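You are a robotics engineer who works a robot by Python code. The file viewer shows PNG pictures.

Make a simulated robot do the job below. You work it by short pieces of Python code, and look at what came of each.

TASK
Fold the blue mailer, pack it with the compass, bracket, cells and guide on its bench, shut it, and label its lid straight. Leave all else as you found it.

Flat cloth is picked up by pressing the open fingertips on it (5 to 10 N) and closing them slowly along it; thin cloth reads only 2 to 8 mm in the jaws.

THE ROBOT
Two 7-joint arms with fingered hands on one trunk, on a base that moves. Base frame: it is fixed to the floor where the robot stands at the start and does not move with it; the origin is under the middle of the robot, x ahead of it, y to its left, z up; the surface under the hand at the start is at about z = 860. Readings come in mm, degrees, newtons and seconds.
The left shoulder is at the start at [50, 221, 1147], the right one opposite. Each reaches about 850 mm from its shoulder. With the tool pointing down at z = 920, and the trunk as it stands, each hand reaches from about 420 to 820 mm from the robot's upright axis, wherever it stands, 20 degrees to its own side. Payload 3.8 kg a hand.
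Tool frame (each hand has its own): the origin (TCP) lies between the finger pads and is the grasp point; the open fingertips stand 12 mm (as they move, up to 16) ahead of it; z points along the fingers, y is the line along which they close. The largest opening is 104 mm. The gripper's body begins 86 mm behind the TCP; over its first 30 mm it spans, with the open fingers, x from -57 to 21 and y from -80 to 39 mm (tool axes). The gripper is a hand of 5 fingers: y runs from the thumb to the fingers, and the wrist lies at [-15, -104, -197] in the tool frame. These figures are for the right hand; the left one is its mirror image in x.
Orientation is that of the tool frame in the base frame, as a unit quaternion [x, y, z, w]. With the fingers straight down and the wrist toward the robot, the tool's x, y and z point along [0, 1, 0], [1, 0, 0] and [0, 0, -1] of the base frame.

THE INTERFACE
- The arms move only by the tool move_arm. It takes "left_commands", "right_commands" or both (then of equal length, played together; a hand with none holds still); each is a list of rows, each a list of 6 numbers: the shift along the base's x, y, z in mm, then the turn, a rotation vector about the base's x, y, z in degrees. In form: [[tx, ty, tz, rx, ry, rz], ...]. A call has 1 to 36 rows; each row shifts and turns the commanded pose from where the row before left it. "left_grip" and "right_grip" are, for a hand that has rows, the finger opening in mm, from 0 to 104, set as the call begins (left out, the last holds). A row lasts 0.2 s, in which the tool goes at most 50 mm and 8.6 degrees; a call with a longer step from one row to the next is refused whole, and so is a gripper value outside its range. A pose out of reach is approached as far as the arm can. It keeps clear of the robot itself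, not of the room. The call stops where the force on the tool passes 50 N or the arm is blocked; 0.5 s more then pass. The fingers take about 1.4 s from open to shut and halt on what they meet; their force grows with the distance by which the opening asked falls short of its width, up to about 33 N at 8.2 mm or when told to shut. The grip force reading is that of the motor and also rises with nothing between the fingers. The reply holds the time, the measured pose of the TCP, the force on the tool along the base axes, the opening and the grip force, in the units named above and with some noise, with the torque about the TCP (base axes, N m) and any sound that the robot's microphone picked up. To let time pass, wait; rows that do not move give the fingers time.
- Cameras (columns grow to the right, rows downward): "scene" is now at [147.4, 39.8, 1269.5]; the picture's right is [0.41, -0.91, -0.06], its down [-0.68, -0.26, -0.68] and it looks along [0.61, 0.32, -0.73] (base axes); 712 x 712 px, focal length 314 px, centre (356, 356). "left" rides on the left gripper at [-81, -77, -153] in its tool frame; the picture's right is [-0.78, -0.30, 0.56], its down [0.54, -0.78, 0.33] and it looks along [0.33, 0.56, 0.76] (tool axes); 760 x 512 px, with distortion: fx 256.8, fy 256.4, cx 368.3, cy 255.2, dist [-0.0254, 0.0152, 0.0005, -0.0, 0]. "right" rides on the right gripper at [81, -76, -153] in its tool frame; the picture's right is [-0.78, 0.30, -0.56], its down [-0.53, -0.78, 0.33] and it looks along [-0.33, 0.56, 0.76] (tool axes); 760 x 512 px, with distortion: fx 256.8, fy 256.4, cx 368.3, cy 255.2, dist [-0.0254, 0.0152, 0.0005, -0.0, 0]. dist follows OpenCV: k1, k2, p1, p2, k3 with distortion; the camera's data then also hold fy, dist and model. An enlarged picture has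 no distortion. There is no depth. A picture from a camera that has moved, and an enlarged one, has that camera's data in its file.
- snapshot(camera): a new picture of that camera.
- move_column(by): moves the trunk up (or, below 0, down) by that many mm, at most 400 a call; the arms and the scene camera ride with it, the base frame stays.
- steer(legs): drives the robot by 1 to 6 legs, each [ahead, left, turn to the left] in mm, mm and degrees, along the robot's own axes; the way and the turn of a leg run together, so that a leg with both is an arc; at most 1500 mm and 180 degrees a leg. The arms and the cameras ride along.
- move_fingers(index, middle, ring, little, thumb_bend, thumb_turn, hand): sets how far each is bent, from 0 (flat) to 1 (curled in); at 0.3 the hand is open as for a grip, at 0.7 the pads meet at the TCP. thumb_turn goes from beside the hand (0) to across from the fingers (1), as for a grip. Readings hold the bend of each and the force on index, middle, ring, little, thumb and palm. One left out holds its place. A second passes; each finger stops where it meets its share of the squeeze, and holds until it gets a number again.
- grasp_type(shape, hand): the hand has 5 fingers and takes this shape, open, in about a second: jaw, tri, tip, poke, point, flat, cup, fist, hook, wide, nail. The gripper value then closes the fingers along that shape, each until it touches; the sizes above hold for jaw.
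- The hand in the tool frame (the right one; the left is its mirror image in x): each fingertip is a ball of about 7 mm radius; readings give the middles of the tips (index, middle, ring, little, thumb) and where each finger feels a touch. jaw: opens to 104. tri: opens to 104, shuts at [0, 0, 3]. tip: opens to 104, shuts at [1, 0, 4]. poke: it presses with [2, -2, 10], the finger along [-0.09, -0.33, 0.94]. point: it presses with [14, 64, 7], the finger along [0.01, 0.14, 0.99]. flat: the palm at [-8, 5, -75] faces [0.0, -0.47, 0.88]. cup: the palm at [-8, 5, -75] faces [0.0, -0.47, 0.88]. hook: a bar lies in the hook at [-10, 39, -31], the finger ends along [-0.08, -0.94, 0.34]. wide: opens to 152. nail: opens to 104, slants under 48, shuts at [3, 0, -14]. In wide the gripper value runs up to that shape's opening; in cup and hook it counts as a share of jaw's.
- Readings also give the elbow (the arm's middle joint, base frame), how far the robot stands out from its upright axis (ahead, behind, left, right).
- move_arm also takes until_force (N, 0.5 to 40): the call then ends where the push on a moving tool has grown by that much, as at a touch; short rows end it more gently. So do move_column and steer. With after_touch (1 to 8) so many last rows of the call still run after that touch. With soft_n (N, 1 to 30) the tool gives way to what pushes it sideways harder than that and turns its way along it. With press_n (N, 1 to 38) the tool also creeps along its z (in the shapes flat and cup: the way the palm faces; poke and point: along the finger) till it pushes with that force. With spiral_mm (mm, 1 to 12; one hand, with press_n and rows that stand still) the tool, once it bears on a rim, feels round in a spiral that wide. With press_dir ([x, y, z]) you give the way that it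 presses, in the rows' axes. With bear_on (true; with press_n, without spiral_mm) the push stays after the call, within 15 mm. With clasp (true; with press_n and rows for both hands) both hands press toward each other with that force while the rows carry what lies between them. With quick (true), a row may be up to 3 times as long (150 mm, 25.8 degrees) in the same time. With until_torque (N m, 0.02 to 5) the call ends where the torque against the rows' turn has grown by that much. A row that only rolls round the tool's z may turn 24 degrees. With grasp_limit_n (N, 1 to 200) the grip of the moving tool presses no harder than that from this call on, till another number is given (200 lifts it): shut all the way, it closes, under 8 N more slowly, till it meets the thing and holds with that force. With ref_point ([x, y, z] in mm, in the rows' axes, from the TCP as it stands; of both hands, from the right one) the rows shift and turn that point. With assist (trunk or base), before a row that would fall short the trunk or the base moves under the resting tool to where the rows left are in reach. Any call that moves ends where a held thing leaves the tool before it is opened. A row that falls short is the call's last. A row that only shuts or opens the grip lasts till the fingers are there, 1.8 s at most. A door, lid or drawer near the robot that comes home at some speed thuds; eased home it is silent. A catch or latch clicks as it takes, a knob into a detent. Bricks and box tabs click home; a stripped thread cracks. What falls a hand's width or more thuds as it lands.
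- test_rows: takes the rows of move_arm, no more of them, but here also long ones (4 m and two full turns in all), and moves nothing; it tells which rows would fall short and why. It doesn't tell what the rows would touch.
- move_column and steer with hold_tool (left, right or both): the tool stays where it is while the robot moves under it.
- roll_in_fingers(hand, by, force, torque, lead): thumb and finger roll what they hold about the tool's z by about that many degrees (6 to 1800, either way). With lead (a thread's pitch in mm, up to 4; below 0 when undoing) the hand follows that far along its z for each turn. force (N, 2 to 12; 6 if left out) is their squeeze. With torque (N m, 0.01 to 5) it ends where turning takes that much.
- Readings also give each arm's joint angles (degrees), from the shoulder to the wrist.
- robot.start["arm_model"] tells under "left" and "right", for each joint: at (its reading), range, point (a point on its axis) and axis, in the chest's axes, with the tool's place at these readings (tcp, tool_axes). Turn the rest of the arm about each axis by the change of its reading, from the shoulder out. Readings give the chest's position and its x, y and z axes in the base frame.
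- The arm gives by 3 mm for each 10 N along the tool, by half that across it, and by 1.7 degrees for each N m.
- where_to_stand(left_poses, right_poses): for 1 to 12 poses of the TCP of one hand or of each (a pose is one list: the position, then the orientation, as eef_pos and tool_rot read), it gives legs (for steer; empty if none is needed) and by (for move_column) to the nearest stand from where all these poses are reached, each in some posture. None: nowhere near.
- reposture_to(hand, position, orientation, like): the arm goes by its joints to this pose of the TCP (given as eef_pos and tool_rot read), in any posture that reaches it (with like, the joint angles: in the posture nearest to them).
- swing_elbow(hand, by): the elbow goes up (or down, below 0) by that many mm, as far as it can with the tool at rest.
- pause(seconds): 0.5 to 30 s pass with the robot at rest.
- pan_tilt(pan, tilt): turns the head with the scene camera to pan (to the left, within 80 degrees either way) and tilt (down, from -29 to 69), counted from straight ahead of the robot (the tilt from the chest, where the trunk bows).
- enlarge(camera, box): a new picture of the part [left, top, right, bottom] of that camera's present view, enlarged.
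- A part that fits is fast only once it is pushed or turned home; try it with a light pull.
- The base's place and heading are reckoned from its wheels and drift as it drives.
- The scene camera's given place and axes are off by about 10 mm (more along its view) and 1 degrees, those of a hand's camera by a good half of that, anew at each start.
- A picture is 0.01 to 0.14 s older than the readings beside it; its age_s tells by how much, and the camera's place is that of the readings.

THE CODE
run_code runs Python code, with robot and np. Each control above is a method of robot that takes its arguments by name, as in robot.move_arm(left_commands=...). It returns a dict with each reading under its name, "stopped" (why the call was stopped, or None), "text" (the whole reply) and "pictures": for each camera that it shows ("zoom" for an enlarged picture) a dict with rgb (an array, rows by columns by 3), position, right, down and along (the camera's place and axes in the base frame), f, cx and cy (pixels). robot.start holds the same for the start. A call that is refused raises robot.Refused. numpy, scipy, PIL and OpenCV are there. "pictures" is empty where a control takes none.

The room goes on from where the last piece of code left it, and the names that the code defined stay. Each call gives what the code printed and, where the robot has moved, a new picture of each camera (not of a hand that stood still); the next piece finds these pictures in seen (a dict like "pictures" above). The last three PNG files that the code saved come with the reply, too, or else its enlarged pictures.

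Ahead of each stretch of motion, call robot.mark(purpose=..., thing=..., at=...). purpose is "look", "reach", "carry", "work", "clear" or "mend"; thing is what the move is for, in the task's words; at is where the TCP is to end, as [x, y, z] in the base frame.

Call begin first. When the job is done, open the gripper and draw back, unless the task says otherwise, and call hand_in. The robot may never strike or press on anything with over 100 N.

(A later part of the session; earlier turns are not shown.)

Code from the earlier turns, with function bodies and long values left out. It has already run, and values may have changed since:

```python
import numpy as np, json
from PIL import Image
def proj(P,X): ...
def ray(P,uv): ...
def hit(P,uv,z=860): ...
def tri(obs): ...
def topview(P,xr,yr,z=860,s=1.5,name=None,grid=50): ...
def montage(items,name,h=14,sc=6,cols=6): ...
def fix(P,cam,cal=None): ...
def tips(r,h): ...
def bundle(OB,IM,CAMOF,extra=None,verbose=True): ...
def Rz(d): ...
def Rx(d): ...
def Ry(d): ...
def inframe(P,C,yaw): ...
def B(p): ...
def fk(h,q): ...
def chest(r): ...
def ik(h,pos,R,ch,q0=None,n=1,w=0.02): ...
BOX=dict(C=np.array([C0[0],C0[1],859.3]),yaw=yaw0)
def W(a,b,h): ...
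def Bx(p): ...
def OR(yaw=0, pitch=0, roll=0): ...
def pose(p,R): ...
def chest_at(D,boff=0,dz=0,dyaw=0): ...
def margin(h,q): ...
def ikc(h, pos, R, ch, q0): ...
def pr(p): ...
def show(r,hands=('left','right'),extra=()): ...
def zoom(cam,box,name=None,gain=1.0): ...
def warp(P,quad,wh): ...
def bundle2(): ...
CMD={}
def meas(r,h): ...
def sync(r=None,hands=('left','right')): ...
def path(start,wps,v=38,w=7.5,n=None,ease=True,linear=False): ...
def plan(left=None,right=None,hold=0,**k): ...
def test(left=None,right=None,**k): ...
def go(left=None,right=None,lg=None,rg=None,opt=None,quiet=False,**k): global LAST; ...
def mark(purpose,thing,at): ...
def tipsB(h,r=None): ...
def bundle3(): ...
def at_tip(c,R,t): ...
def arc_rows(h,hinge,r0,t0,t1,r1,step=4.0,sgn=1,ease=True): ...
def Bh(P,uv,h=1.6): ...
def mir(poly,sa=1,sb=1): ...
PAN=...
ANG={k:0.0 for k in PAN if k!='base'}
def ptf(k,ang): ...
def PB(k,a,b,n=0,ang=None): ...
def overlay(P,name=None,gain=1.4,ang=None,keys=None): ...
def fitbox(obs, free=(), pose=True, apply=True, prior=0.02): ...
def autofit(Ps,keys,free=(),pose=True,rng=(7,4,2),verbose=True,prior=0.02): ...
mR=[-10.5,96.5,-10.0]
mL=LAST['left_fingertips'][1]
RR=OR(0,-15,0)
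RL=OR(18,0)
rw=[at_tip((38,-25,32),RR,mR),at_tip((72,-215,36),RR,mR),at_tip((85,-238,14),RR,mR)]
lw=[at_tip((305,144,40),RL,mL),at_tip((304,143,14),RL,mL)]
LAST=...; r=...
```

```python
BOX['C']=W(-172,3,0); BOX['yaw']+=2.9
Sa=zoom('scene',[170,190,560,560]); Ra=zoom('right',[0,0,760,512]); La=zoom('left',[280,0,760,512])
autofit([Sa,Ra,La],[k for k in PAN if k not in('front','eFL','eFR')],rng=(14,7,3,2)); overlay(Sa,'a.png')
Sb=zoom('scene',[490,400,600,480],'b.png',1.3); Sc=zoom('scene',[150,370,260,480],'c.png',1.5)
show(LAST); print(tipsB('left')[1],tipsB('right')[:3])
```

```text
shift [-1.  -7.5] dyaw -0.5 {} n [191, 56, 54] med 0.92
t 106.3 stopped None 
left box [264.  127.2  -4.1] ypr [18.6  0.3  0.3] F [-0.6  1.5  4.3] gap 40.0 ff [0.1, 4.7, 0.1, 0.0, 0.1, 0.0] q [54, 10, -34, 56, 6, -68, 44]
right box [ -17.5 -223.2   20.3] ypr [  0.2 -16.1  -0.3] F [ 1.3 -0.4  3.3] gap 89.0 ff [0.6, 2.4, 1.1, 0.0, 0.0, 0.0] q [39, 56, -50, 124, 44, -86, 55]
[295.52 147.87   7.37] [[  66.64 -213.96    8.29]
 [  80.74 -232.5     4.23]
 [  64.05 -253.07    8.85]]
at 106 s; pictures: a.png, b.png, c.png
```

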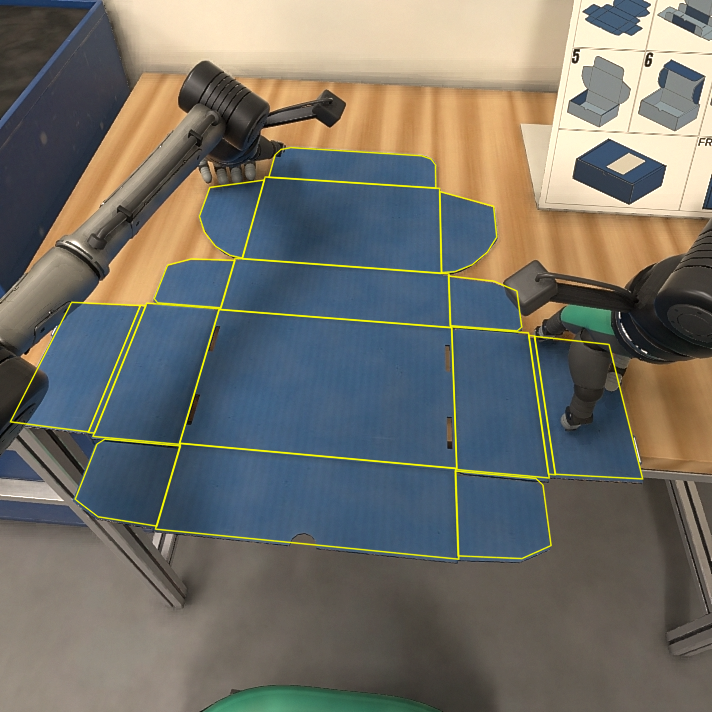

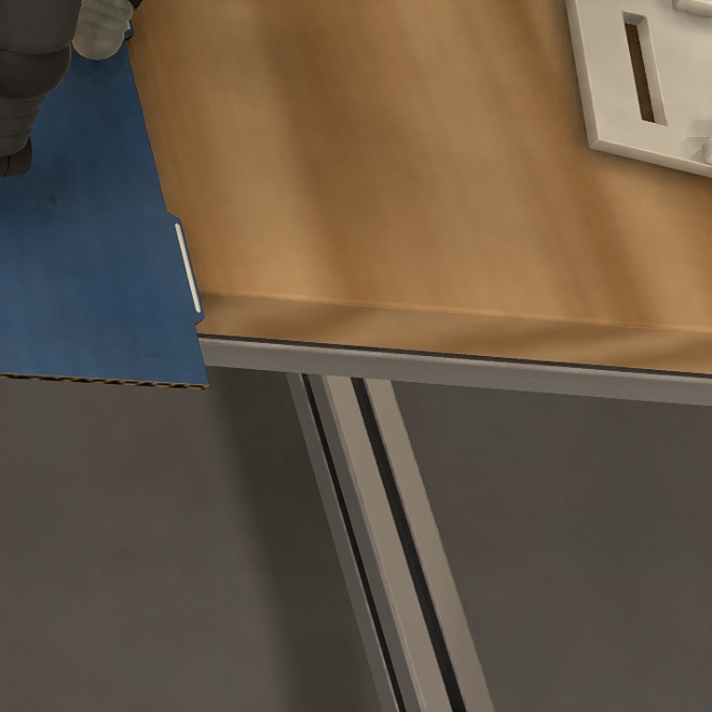

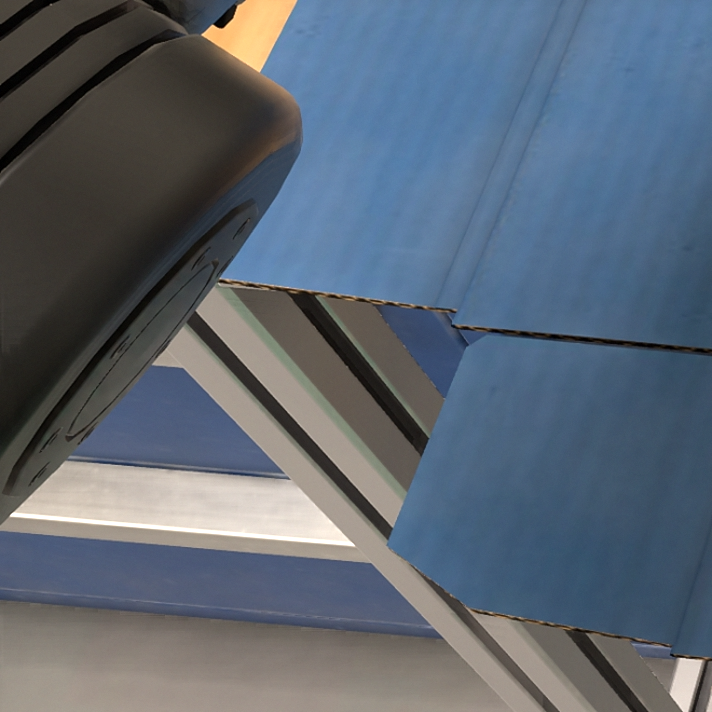

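```python
print('edge',Bh(Sb,(200,292),0),Bh(Sb,(710,330),0))
Sd=zoom('scene',[200,400,490,510],'a.png',1.5)
Re=zoom('right',[120,290,440,512],'b.png',1.6)
```

```text
edge [ -50.8 -288.7    0. ] [ -48.8 -413.6    0. ]
at 106 s; pictures: a.png, b.png
```

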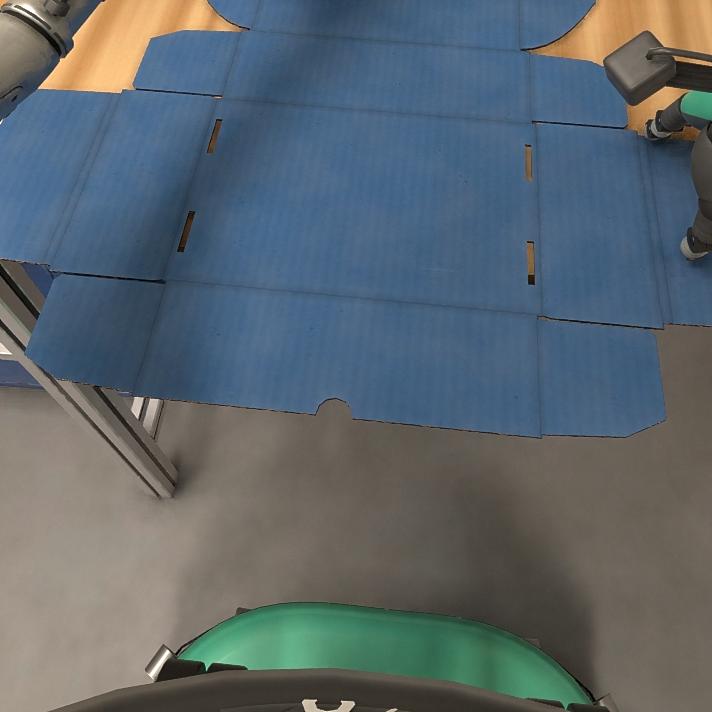

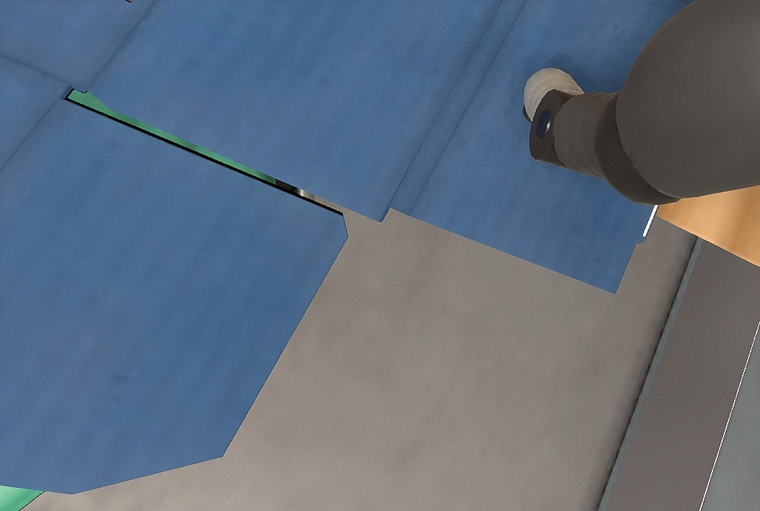

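```python
sync(); thR=[-0.2,-19,14.5]; AE=-53.0
RR=OR(0,-6,0); RL=OR(16,0,-8)
mark('reach','blue mailer (tip it over the bench edge)',at_tip((-76,-10,8),RR,thR)[0])
rw=[(CMD['right'][0]+[0,0,22],OR(0,-14,0)),at_tip((-70,-40,32),RR,thR),at_tip((-76,-10,9),RR,thR)]
lw=[(CMD['left'][0]+Rz(BOX['yaw'])@np.array([8,2,20.]),OR(18,0,0)),at_tip((310,146,60),RL,mL),at_tip((312,146,80),RL,mL)]
test(left=lw,right=rw)
r=go(left=lw,right=rw,v=32)
LAST=robot.move_fingers(thumb_turn=0.48,thumb_bend=0.45,hand='left'); print(LAST['left_fingertips'],LAST['left_bend']); print(tipsB('right'),tipsB('left'))
```

```text
every row is in reach
left fingertips at the last pose, as now bent (base frame): [[800.0, 356.0, 948.0], [802.0, 373.0, 940.0], [796.0, 391.0, 941.0], [785.0, 410.0, 954.0], [818.0, 320.0, 978.0]]
right fingertips at the last pose, as now bent (base frame): [[497.0, 290.0, 885.0], [508.0, 269.0, 884.0], [487.0, 252.0, 884.0], [423.0, 254.0, 892.0], [394.0, 303.0, 881.0]]
t 109.3 stopped None 
left box [278.5 122.9  70.7] ypr [15.9  0.3 -7.9] F [-0.2 -0.5  0.2] gap 39.9 ff [0.0, 0.0, 0.0, 0.0, 0.0, 0.1] q [57, 12, -28, 62, 15, -72, 38]
right box [-54.  -10.2  21.8] ypr [ 0.2 -5.9  0. ] F [ 0.3  0.8 -0.4] gap 85.8 ff [0.0, 0.0, 0.0, 0.0, 0.1, 0.1] q [45, 20, -70, 120, 16, -103, 75]
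  | left joints allow a turn about the tool's z of: [70.0, -50.0]
  | right joints allow a turn about the tool's z of: [20.0, -250.0]
[[-7.6, 32.4, -16.7], [9.9, 37.5, -10.5], [28.3, 30.6, -14.6], [46.5, 22.8, -29.6], [-81.0, -9.4, -30.5]] [0.59, 0.53, 0.58, 0.67, 0.38, 0.15]
[[ 27.86  -1.01  22.93]
 [ 42.14 -21.15  22.26]
 [ 29.51 -40.5   23.85]
 [-33.36 -52.63  31.82]
 [-71.96 -10.46  20.63]] [[310.94 126.93  88.21]
 [311.36 144.18  79.67]
 [299.57 160.36  81.16]
 [286.52 177.54  93.46]
 [290.05  47.38 111.89]]
at 111 s; pictures: scene, right, left
```

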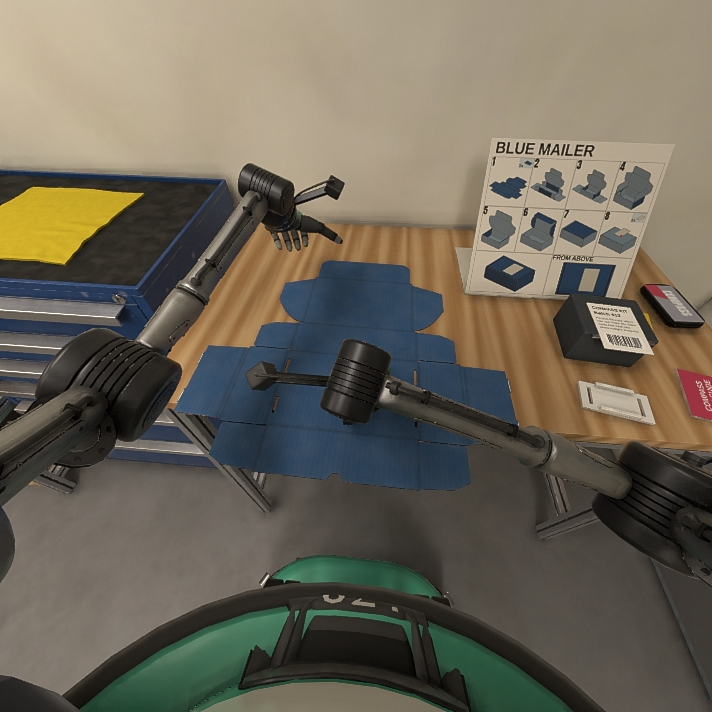

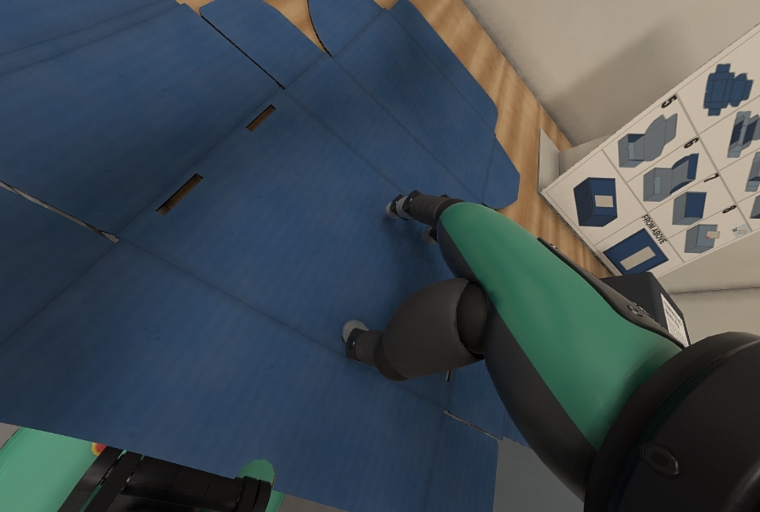

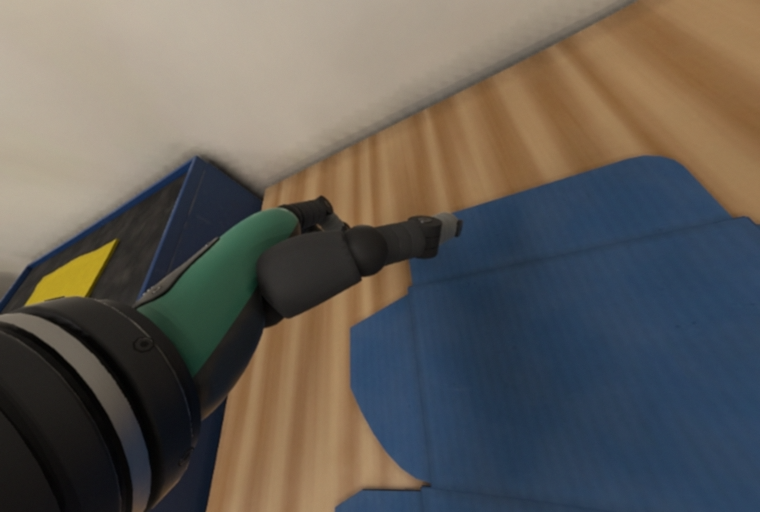

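```python
RR=OR(0,1.5,0)
mark('work','blue mailer (tip it over the bench edge)',at_tip((-78,-10,-3),RR,thR)[0])
r=go(right=[at_tip((-78,-10,1),RR,thR)],v=3,w=2.5,hold=5,opt=dict(press_n=7,press_dir=[0,0,-1],bear_on=True)); print(tipsB('right'),r.get('right_touch')); print(r['left_fingertips'],r['left_bend'])
```

```text
t 112.7 stopped None 
left box [277.9 122.9  70.8] ypr [15.9  0.3 -7.9] F [0.1 0.3 0.2] gap 79.0 ff [0.0, 0.0, 0.0, 0.0, 0.0, 0.0] q [57, 12, -28, 62, 15, -72, 38]
right box [-58.6  -9.5  11.9] ypr [-0.   1.7  0.3] F [-1.4 -1.   6.7] gap 84.8 ff [0.1, 0.2, 0.0, 0.0, 6.8, 0.0] q [44, 22, -76, 122, 6, -100, 78]
  | right joints allow a turn about the tool's z of: [20.0, -260.0]
[[ 22.5   -0.71  23.83]
 [ 37.95 -21.23  25.59]
 [ 23.85 -40.22  24.79]
 [-39.57 -52.09  24.37]
 [-75.32 -10.01   9.5 ]] [None, None, None, None, [3.7, -18.7, 11.5]]
[[-7.6, 32.4, -16.7], [9.9, 37.5, -10.5], [28.3, 30.6, -14.6], [46.6, 20.5, -30.0], [-70.6, -35.9, -19.8]] [0.59, 0.53, 0.58, 0.67, 0.47, 0.49]
at 113 s; pictures: scene, right, left
```

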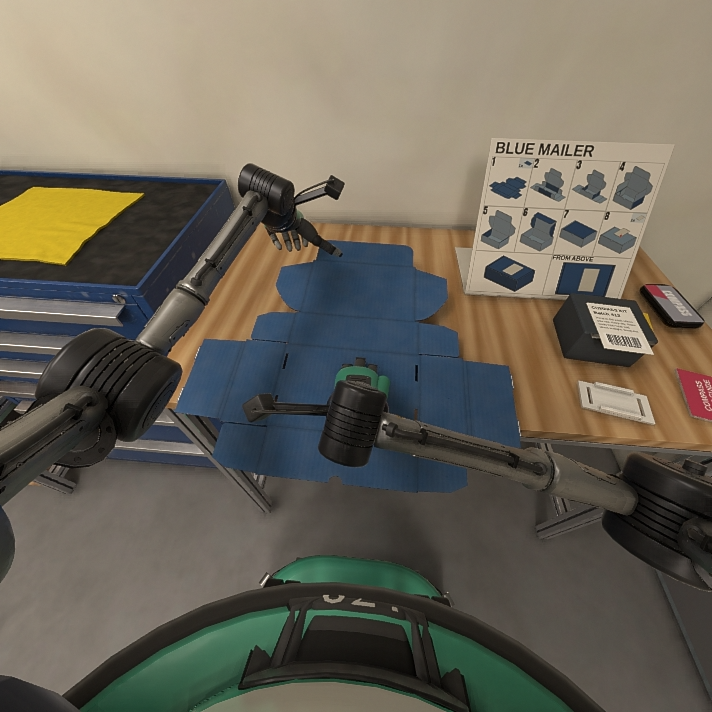

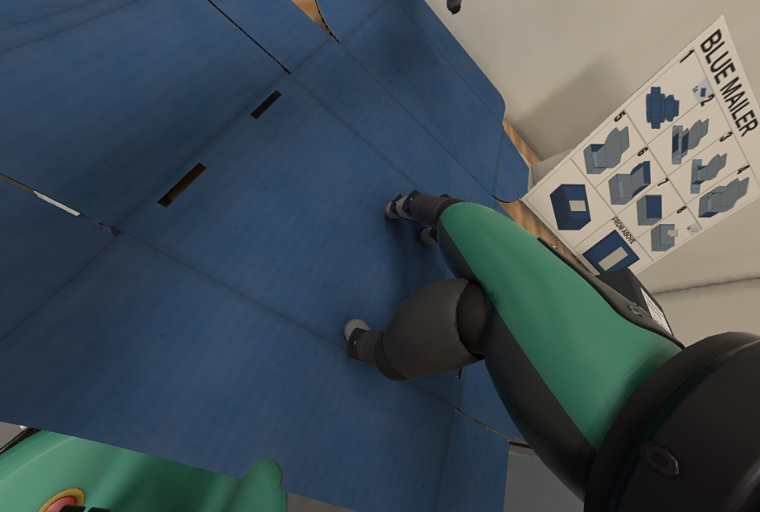

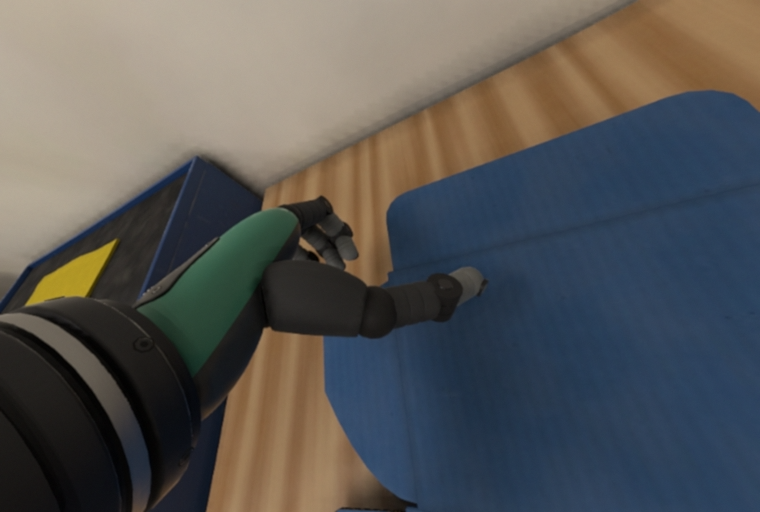

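```python
Sa=zoom('scene',[250,220,470,380],'a.png',1.4); La=zoom('left',[280,160,560,400],'b.png',1.5); Ra=zoom('right',[250,0,450,110],'c.png',1.5)
def T3(*obs):
    X,e=tri([(fix(P,P['cam']),uv) for P,uv in obs]); return np.round(Bx(X),1),np.round(e,1)
```

```text
at 113 s; pictures: a.png, b.png, c.png
```

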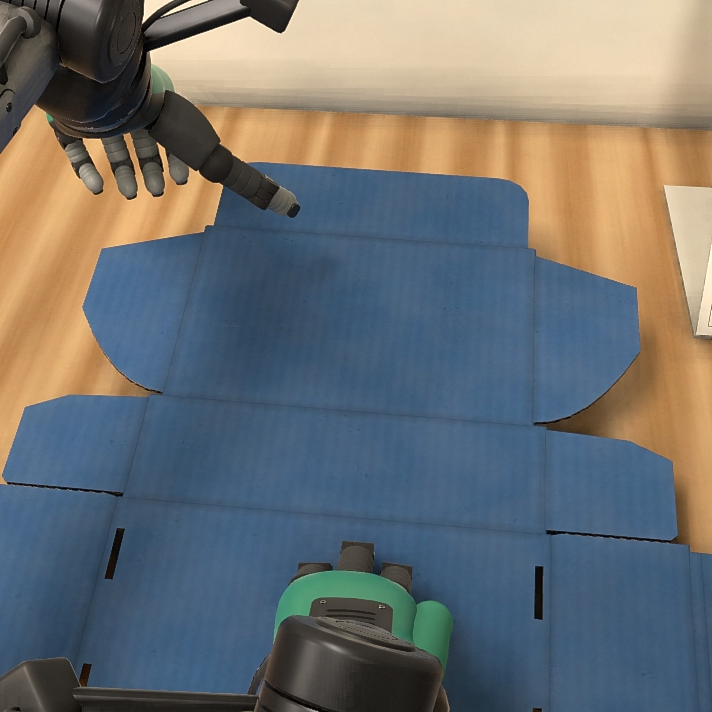

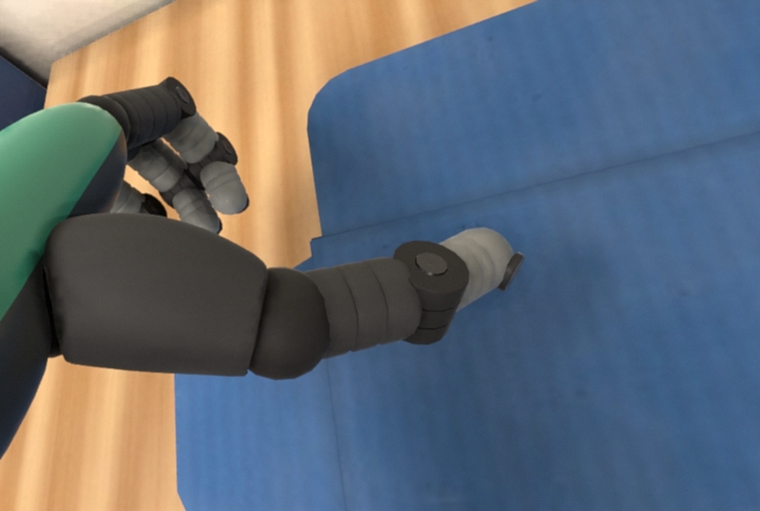

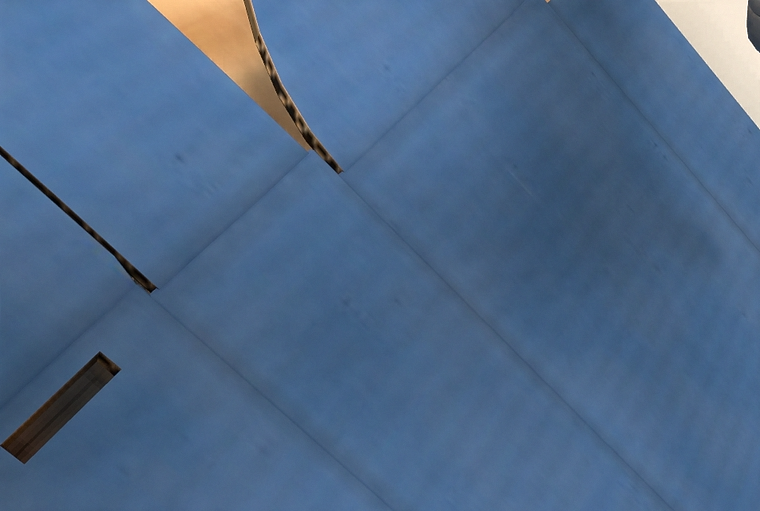

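```python
print('lidL',T3((Sa,(205,226)),(La,(312,238))))
print('wingL2',T3((Sa,(83,307)),(La,(178,493))))
print('lidcr',T3((Sa,(163,392)),(Ra,(343,173))))
print('backcr',T3((Sa,(123,495)),(Ra,(157,290))))
print('slot',T3((Sa,(114.5,554)),(Ra,(61,407))))
print(tipsB('left'))
```

```text
lidL (array([303.2, 112.8,  53.1]), array([0.2, 0.2]))
wingL2 (array([215.7, 179.2,  46.3]), array([0.4, 0.4]))
lidcr (array([148.9, 112.5,  38.7]), array([0.2, 0.2]))
backcr (array([ 69.2, 120. ,  32. ]), array([0.4, 0.4]))
slot (array([ 31.9, 117.5,  24.9]), array([0.2, 0.2]))
[[310.45 126.7   88.55]
 [310.88 143.96  80.04]
 [299.09 160.14  81.54]
 [283.76 176.82  94.23]
 [261.7   48.36  99.91]]
at 113 s; pictures: none, as the robot has not moved
```

```python
iH=LAST['left_fingertips'][0]; RL=OR(16,-3,-20); sync(hands=('left',))
t=np.array(LAST['left_fingertips'])
for c in ((316,130,40),(279,128,37)):
    p,R=at_tip(c,RL,iH); print([np.round(Bx(p+R@x)) for x in t])
mark('reach','blue mailer (back wall and lid)',at_tip((278,128,42),RL,iH)[0])
lw=[at_tip((316,131,70),OR(16,-2,-16),iH),at_tip((315,131,41),RL,iH),at_tip((303,130,36),RL,iH),at_tip((280,128,36),RL,iH),at_tip((277,128,44),RL,iH)]
test(left=lw,v=16,w=5)
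r=go(left=lw,v=16,w=5); print(tipsB('left'),r.get('left_touch'))
La=zoom('left',[280,160,560,400],'b.png',1.5)
```

```text
[array([316., 130.,  40.]), array([316., 145.,  28.]), array([304., 161.,  26.]), array([289., 180.,  35.]), array([268.,  56.,  68.])]
[array([279., 128.,  37.]), array([279., 143.,  25.]), array([267., 159.,  23.]), array([252., 178.,  32.]), array([231.,  54.,  65.])]
every row is in reach
left fingertips at the last pose, as now bent (base frame): [[768.0, 364.0, 904.0], [770.0, 379.0, 891.0], [762.0, 397.0, 889.0], [751.0, 419.0, 898.0], [704.0, 301.0, 932.0]]
t 114.5 stopped None 
left box [244.  118.1  25.9] ypr [ 15.8  -3.  -20. ] F [0.7 1.  0.7] gap 79.1 ff [1.3, 0.0, 0.0, 0.0, 0.0, 0.1] q [44, 15, -21, 72, 22, -67, 38]
right box [-58.6  -9.5  11.7] ypr [-0.2  1.8  0.3] F [-1.4  0.3  7. ] gap 84.5 ff [0.0, 1.1, 0.0, 0.1, 6.1, 0.0] q [44, 22, -76, 122, 6, -100, 78]
  | left joints allow a turn about the tool's z of: [70.0, -70.0]
[[278.54 126.49  42.55]
 [276.83 140.83  30.43]
 [264.98 156.9   28.37]
 [249.78 175.59  37.65]
 [226.94  51.87  69.53]] [[-11.4, 45.0, -30.5], None, None, None, None]
at 115 s; pictures: scene, left, b.png
```

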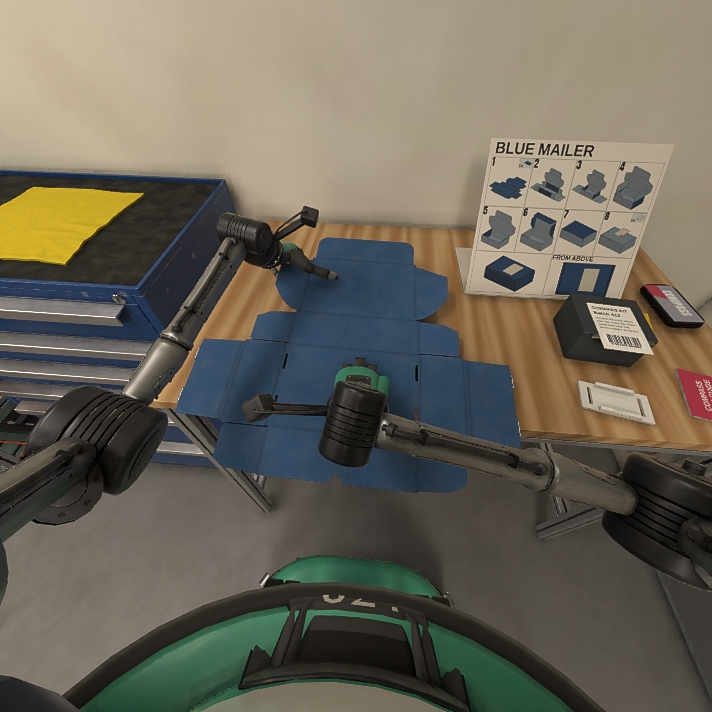

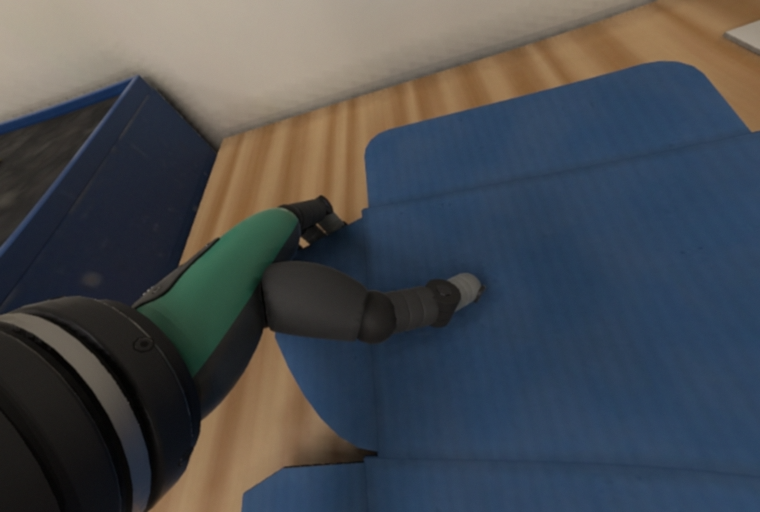

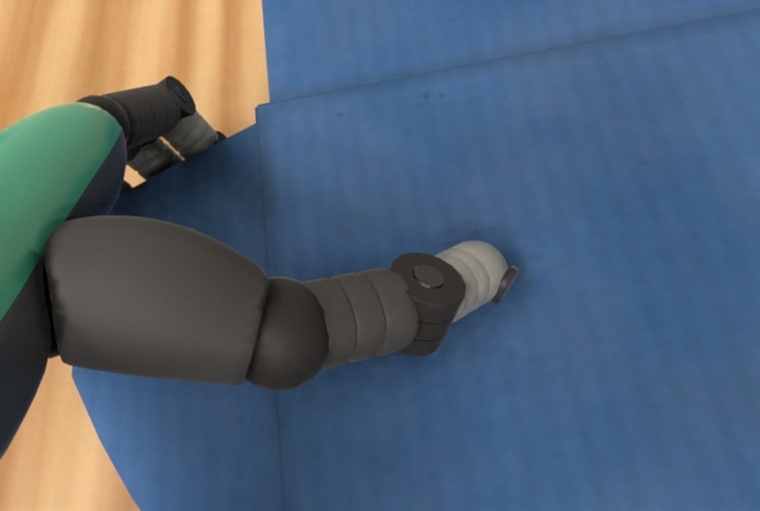

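```python
def go2(left=None,right=None,**k):
    # like go, but carries on if the call ended only because a touch was lost
    r=go(left=left,right=right,**k)
    for _ in range(3):
        if not(r['stopped'] and 'left the tool' in r['stopped']): break
        def rest(h,w):
            if w is None: return None
            p=CMD[h][0]; P=[x[0] for x in w]; j=int(np.argmin([np.linalg.norm(q-p) for q in P]))
            if j<len(w)-1 and (P[j+1]-P[j])@(p-P[j])>-1e-6: j+=1
            return w[j:]
        left,right=rest('left',left),rest('right',right); k.pop('n',None)
        r=go(left=left,right=right,**k)
    return r
sync(hands=('right',)); RR=OR(0,-14,0)
mark('work','blue mailer (hold its floor down)',at_tip((40,-21,6),RR,mR)[0])
r=go2(right=[at_tip((40,-21,7),RR,mR)],v=4,w=3.5,hold=2,opt=dict(press_n=14,press_dir=[0,0,-1],bear_on=True)); print(tipsB('right'),r.get('left_touch'))
Sa=zoom('scene',[170,190,560,560]); La=zoom('left',[280,0,760,512]); Ra=zoom('right',[0,0,760,512])
ANG.update(back=13,lid=2)
autofit([Sa,Ra,La],list(PAN),free=['back','lid'],rng=(12,6,3,2)); overlay(Sa,'a.png'); overlay(La,'b.png')
```

```text
t 116.2 stopped stopped in row 6 (right hand): the held thing left the tool; the commanded pose is now the measured one 
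left box [244.3 117.8  25.4] ypr [ 15.8  -3.1 -20. ] F [ 1.1 -0.1 -1.6] gap 78.8 ff [1.3, 0.1, 0.0, 0.2, 0.1, 0.1] q [44, 15, -21, 72, 22, -67, 38]
right box [-51.   -8.7  15.1] ypr [ -0.  -10.1  -0.2] F [-1.4  0.1  5.8] gap 80.1 ff [0.3, 5.6, 0.0, 0.1, 0.0, 0.1] q [44, 19, -68, 117, 20, -103, 73]
  | right joints allow a turn about the tool's z of: [20.0, -240.0]
  | stopped in row 6 (right hand): the held thing left the tool; the commanded pose is now the measured one
t 117.8 stopped None 
left box [243.8 118.7  25. ] ypr [ 15.8  -3.1 -20. ] F [ 0.9  1.1 -0.4] gap 79.1 ff [1.1, 0.0, 0.1, 0.0, 0.0, 0.0] q [44, 15, -21, 72, 22, -67, 38]
right box [-55.7  -9.5  16.8] ypr [  0.1 -12.2   0.1] F [ 3.1  0.  15. ] gap 93.0 ff [0.2, 8.6, 6.6, 0.0, 0.1, 0.1] q [44, 19, -67, 116, 22, -104, 72]
  | right joints allow a turn about the tool's z of: [100.0, -230.0]
[[ 34.37  -0.74  13.84]
 [ 43.81 -20.32   8.19]
 [ 24.89 -39.23   7.12]
 [-34.38 -51.82  24.39]
 [-73.29 -10.05  17.42]] [[-10.7, 43.8, -27.1], None, None, None, None]
shift [-4.1  1. ] dyaw -0.6 {'back': 10.4, 'lid': 5.7} n [271, 64, 74] med 0.57
at 118 s; pictures: scene, right, a.png, b.png
```

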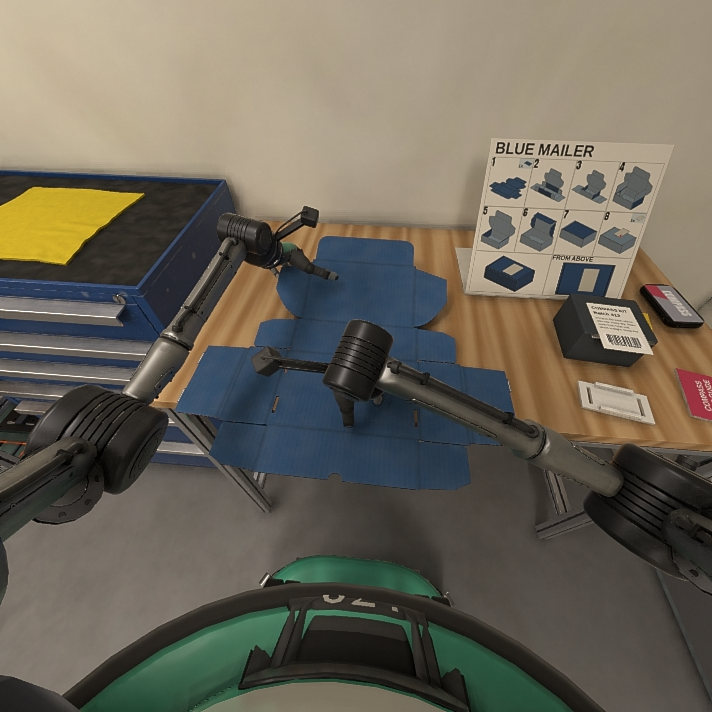

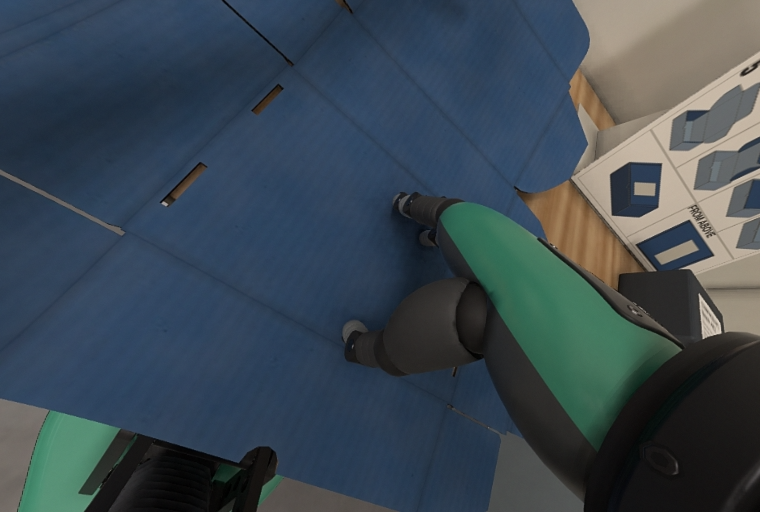

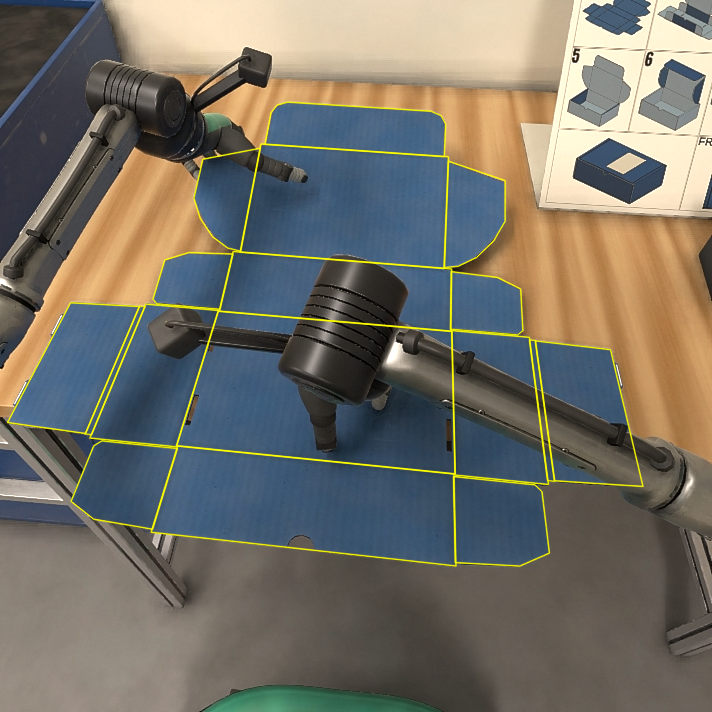

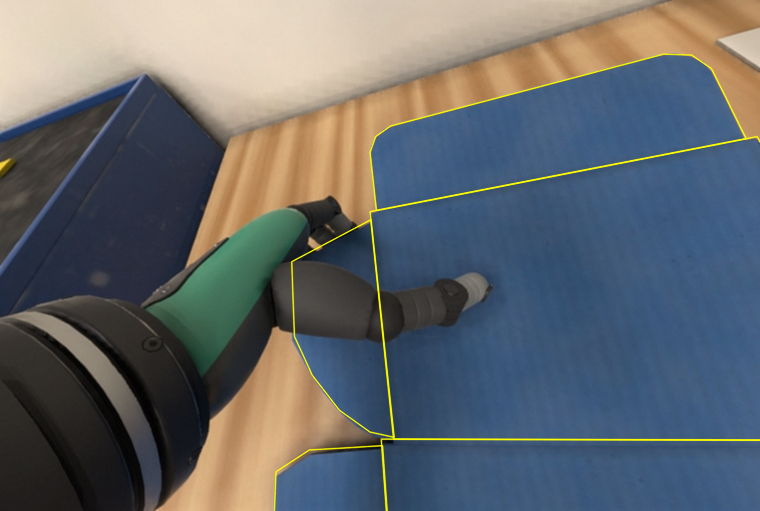

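```python
def pol(th,s,n,b,hinge=(79,1.6),sgn=1):
    t=np.radians(th); return (hinge[0]+sgn*(s*np.cos(t)-n*np.sin(t)),b,hinge[1]+s*np.sin(t)+n*np.cos(t))
sync(hands=('left',)); iH=LAST['left_fingertips'][0]; print(tipsB('left')[0])
spec=[(22,205,-11,11,-2),(32,204,-10.5,3,0),(45,203,-9.5,-6,2),(58,202,-8.5,-13,4),(70,201,-8,-17,6),(82,201,-8,-19,8),(92,200,-8,-20,10)]
lw=[at_tip(pol(th,s,n,127),OR(y,p,-20),iH) for th,s,n,y,p in spec]
test(left=lw,v=24,w=5)
mark('work','blue mailer (back wall)',lw[-1][0])
r=go2(left=lw,v=24,w=5); print(tipsB('left'),r.get('left_touch'))
```

```text
[281.17 128.98  41.56]
every row is in reach
left fingertips at the last pose, as now bent (base frame): [[570.0, 405.0, 1062.0], [582.0, 415.0, 1050.0], [587.0, 433.0, 1048.0], [590.0, 458.0, 1054.0], [477.0, 397.0, 1073.0]]
t 121.0 stopped None 
left box [ 53.3 138.7 178.3] ypr [-20.1   9.8 -20.2] F [ 1.3  0.7 -0.6] gap 79.4 ff [1.3, 0.1, 0.0, 0.0, 0.1, 0.1] q [22, 34, 1, 122, 61, -84, 12]
right box [-51.2 -12.4  17.2] ypr [  0.7 -12.    0.3] F [ 3.1  0.6 14.3] gap 93.8 ff [0.1, 14.0, 0.5, 0.1, 0.1, 0.0] q [44, 19, -67, 116, 22, -103, 72]
  | left joints allow a turn about the tool's z of: [190.0, -150.0]
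[[ 81.89 126.9  202.43]
 [ 91.4  138.55 191.05]
 [ 91.84 158.28 187.39]
 [ 90.2  183.61 193.81]
 [ -7.67  98.35 213.46]] [[-11.4, 29.8, -15.8], None, None, None, None]
at 121 s; pictures: scene, left
```

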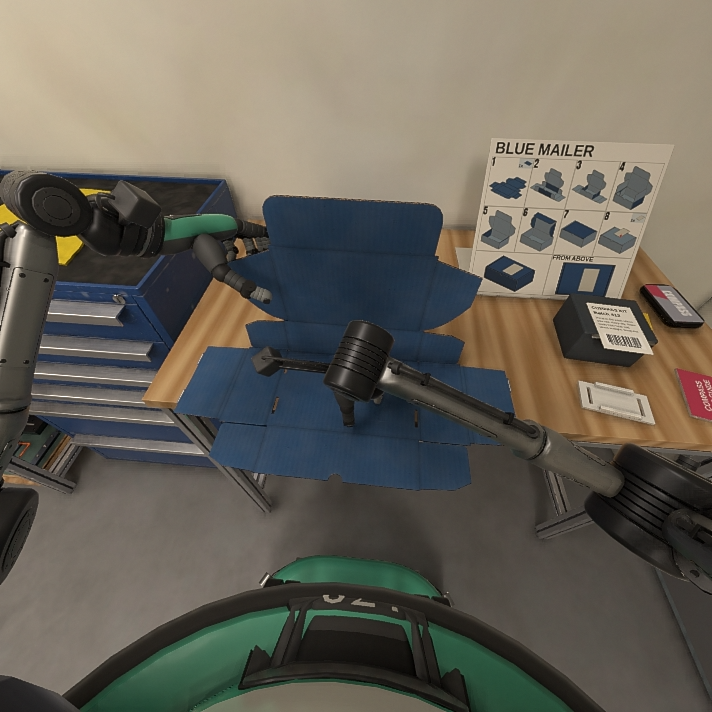

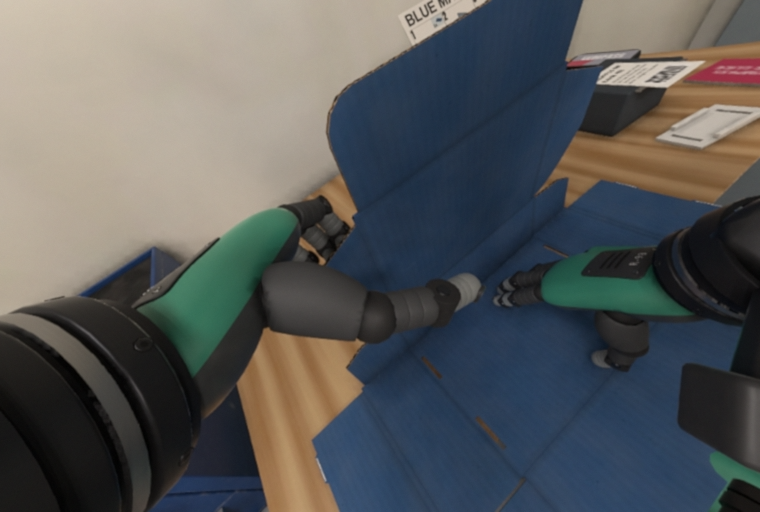

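```python
def look(free,keys=None,rng=(12,6,3,2),sbox=[170,170,560,540],cams=('scene','left','right'),names=('a.png','b.png','c.png'),pose=True,**k):
    Ps=[zoom(c,sbox if c=='scene' else [0,0,760,512]) for c in cams]
    if free is not None: autofit(Ps,keys or list(PAN),free=free,rng=rng,pose=pose,**k)
    for P,n in zip(Ps,names):
        if n: overlay(P,n)
    return Ps
ANG.update(back=78,lid=22)
Ps=look(['back','lid','wL','wR','tuck'],names=('a.png','b.png',None))
```

```text
shift [-1.1  0.2] dyaw 0.24 {'back': 85.5, 'lid': 8.6, 'wL': 1.6, 'wR': -0.1, 'tuck': -2.7} n [253, 118, 21] med 0.6
at 121 s; pictures: a.png, b.png
```

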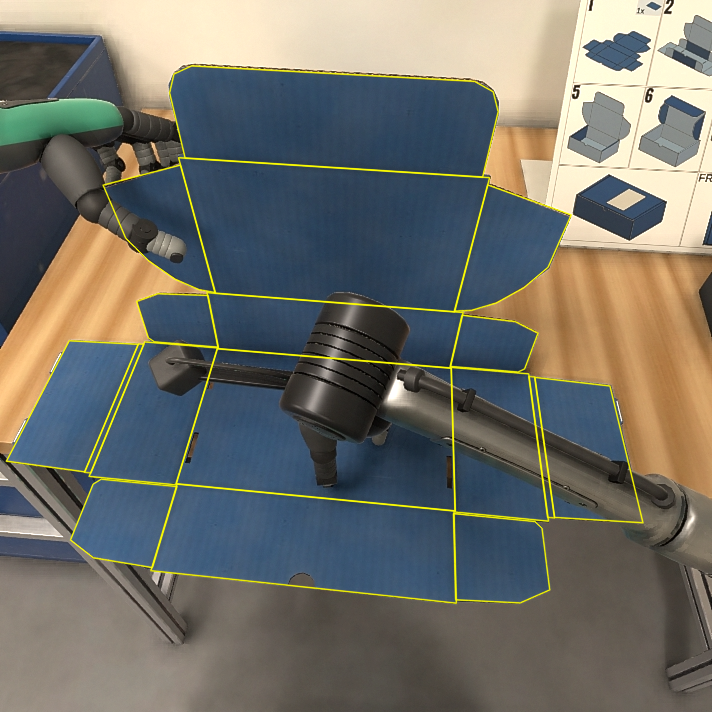

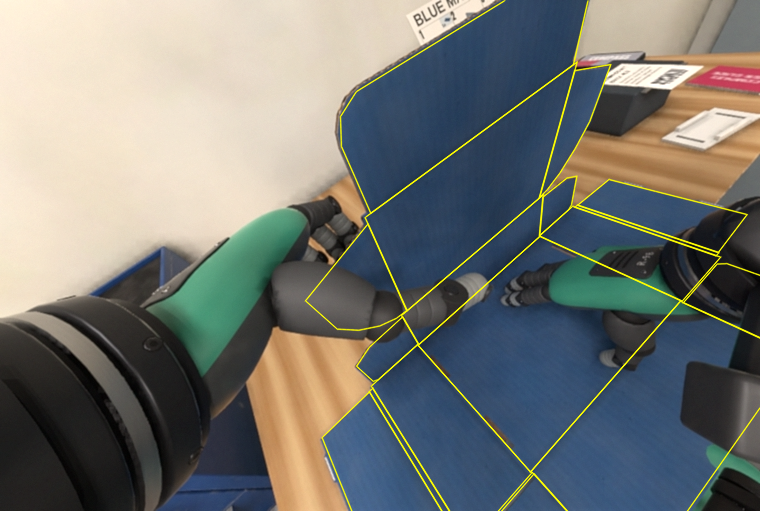

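```python
sync(hands=('left',))
spec=[(100,200,-8,-20,10),(108.5,200,-8,-20,10)]
lw=[at_tip(pol(th,s,n,127),OR(y,p,-20),iH) for th,s,n,y,p in spec]
mark('work','blue mailer (back wall)',lw[-1][0])
r=go2(left=lw,v=18,hold=2); print(tipsB('left')[0])
ANG.update(back=102,lid=9); Ps=look(['back','lid','wL','wR','tuck'],names=(None,None,None))
lw=[at_tip(pol(th,200,-8,127),OR(-20,10,-20),iH) for th in (95,80)]
mark('clear','blue mailer (back wall)',lw[-1][0])
r=go2(left=lw,v=24,hold=2)
ANG.update(back=86,lid=1); Ps=look(['back','lid','wL','wR','tuck'],rng=(25,12,6,3,2),names=('a.png','b.png',None))
```

```text
t 123.1 stopped None 
left box [ -3.8 140.4 171.4] ypr [-19.8   9.8 -19.8] F [0.5 0.6 0.4] gap 79.1 ff [1.0, 0.1, 0.0, 0.0, 0.0, 0.0] q [9, 35, 9, 135, 62, -85, 15]
right box [-50.2 -12.4  17.2] ypr [  0.5 -12.    0.3] F [ 2.  -1.  14.8] gap 94.5 ff [0.0, 14.4, 0.2, 0.1, 0.0, 0.0] q [44, 19, -67, 116, 22, -103, 72]
  | left joints allow a turn about the tool's z of: [200.0, -130.0]
[ 24.83 128.54 195.47]
shift [0.3 0.2] dyaw -0.02 {'back': 104.0, 'lid': 7.7, 'wL': 1.6, 'wR': -0.6, 'tuck': -2.0} n [235, 92, 8] med 0.79
t 124.6 stopped None 
left box [ 92.7 137.5 172.7] ypr [-19.8   9.7 -19.6] F [ 0.5 -0.3  0.7] gap 78.8 ff [0.8, 0.1, 0.0, 0.1, 0.0, 0.0] q [28, 33, -4, 114, 59, -82, 11]
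right box [-50.6 -12.4  17.2] ypr [  0.5 -12.    0.3] F [ 1.8  0.8 14.1] gap 95.1 ff [0.0, 14.1, 0.2, 0.0, 0.0, 0.0] q [44, 19, -67, 116, 22, -103, 72]
  | left joints allow a turn about the tool's z of: [180.0, -160.0]
shift [ 0. -1.] dyaw 0.12 {'back': 77.6, 'lid': 4.4, 'wL': 1.8, 'wR': -0.1, 'tuck': -8.4} n [257, 103, 28] med 0.64
at 125 s; pictures: scene, left, a.png, b.png
```

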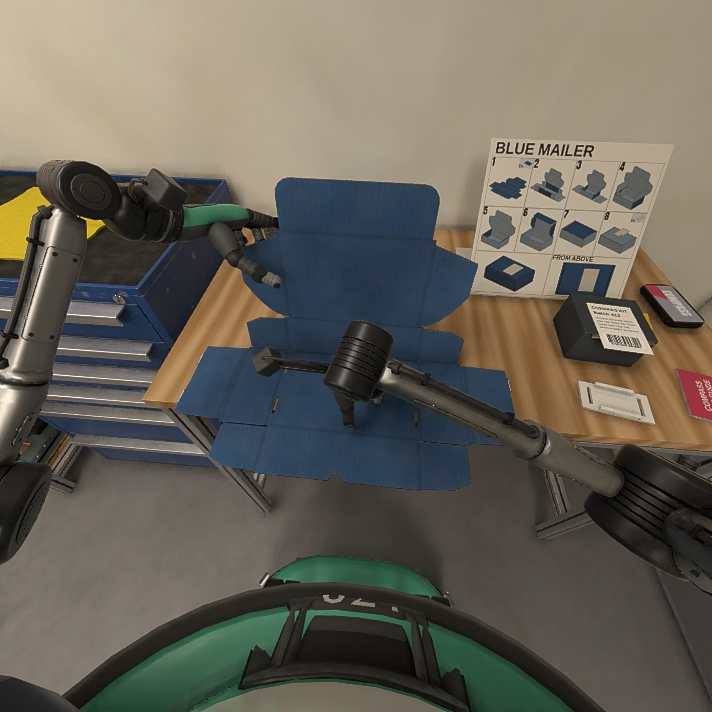

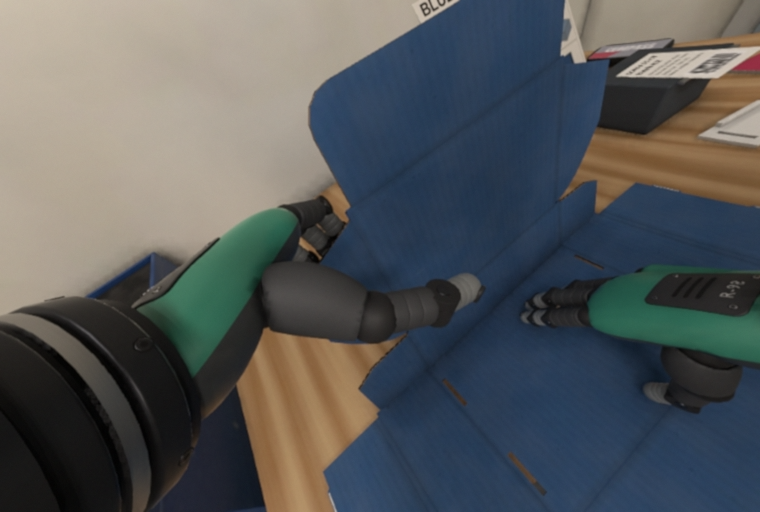

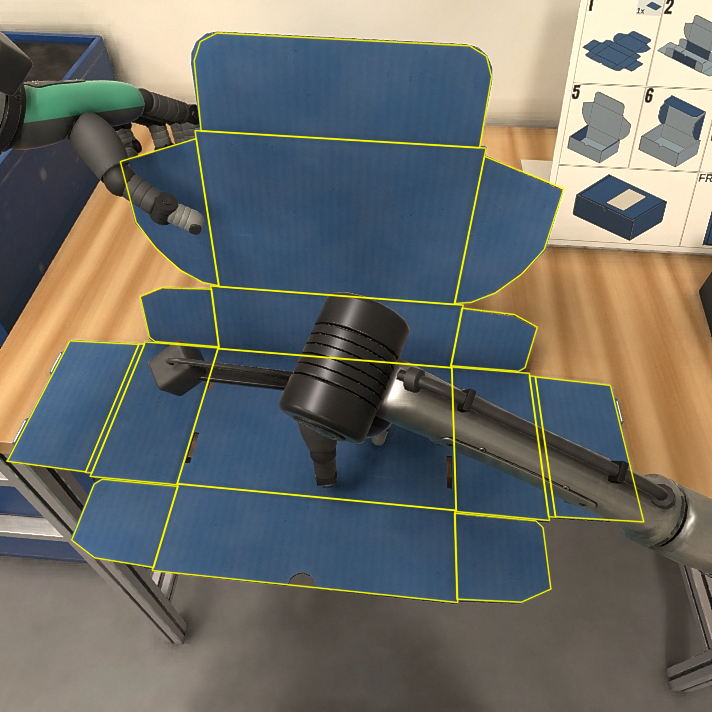

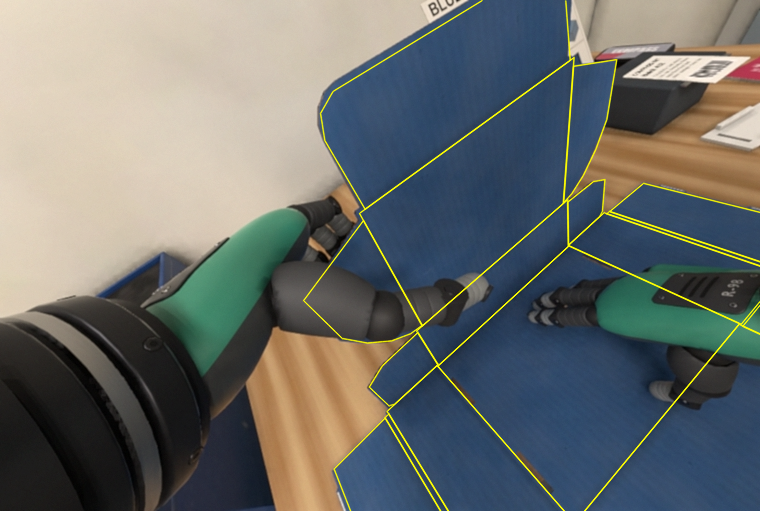

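```python
A1=zoom('left',[300,150,460,420])
r=LAST=robot.pause(seconds=6); show(r,('left',))
A2=zoom('left',[300,150,460,420])
Ps=look(['back','lid','wL','wR','tuck'],rng=(4,2),names=(None,None,None))
d=np.abs(A1['rgb'].astype(int)-A2['rgb'].astype(int)); Image.fromarray(np.hstack([A2['rgb'][:,200:600],np.clip(d*4,0,255).astype(np.uint8)[:,200:600]])).save('a.png')
```

```text
t 130.6 stopped None 
left box [ 92.8 138.4 172.8] ypr [-19.9   9.8 -19.8] F [0.2 0.8 0.3] gap 78.8 ff [0.6, 0.1, 0.0, 0.0, 0.1, 0.0] q [28, 33, -4, 114, 59, -82, 11]
shift [-0.1  0.1] dyaw -0.02 {'back': 77.7, 'lid': 4.3, 'wL': 1.7, 'wR': -0.2, 'tuck': -8.3} n [256, 103, 27] med 0.59
at 131 s; pictures: scene, a.png
```

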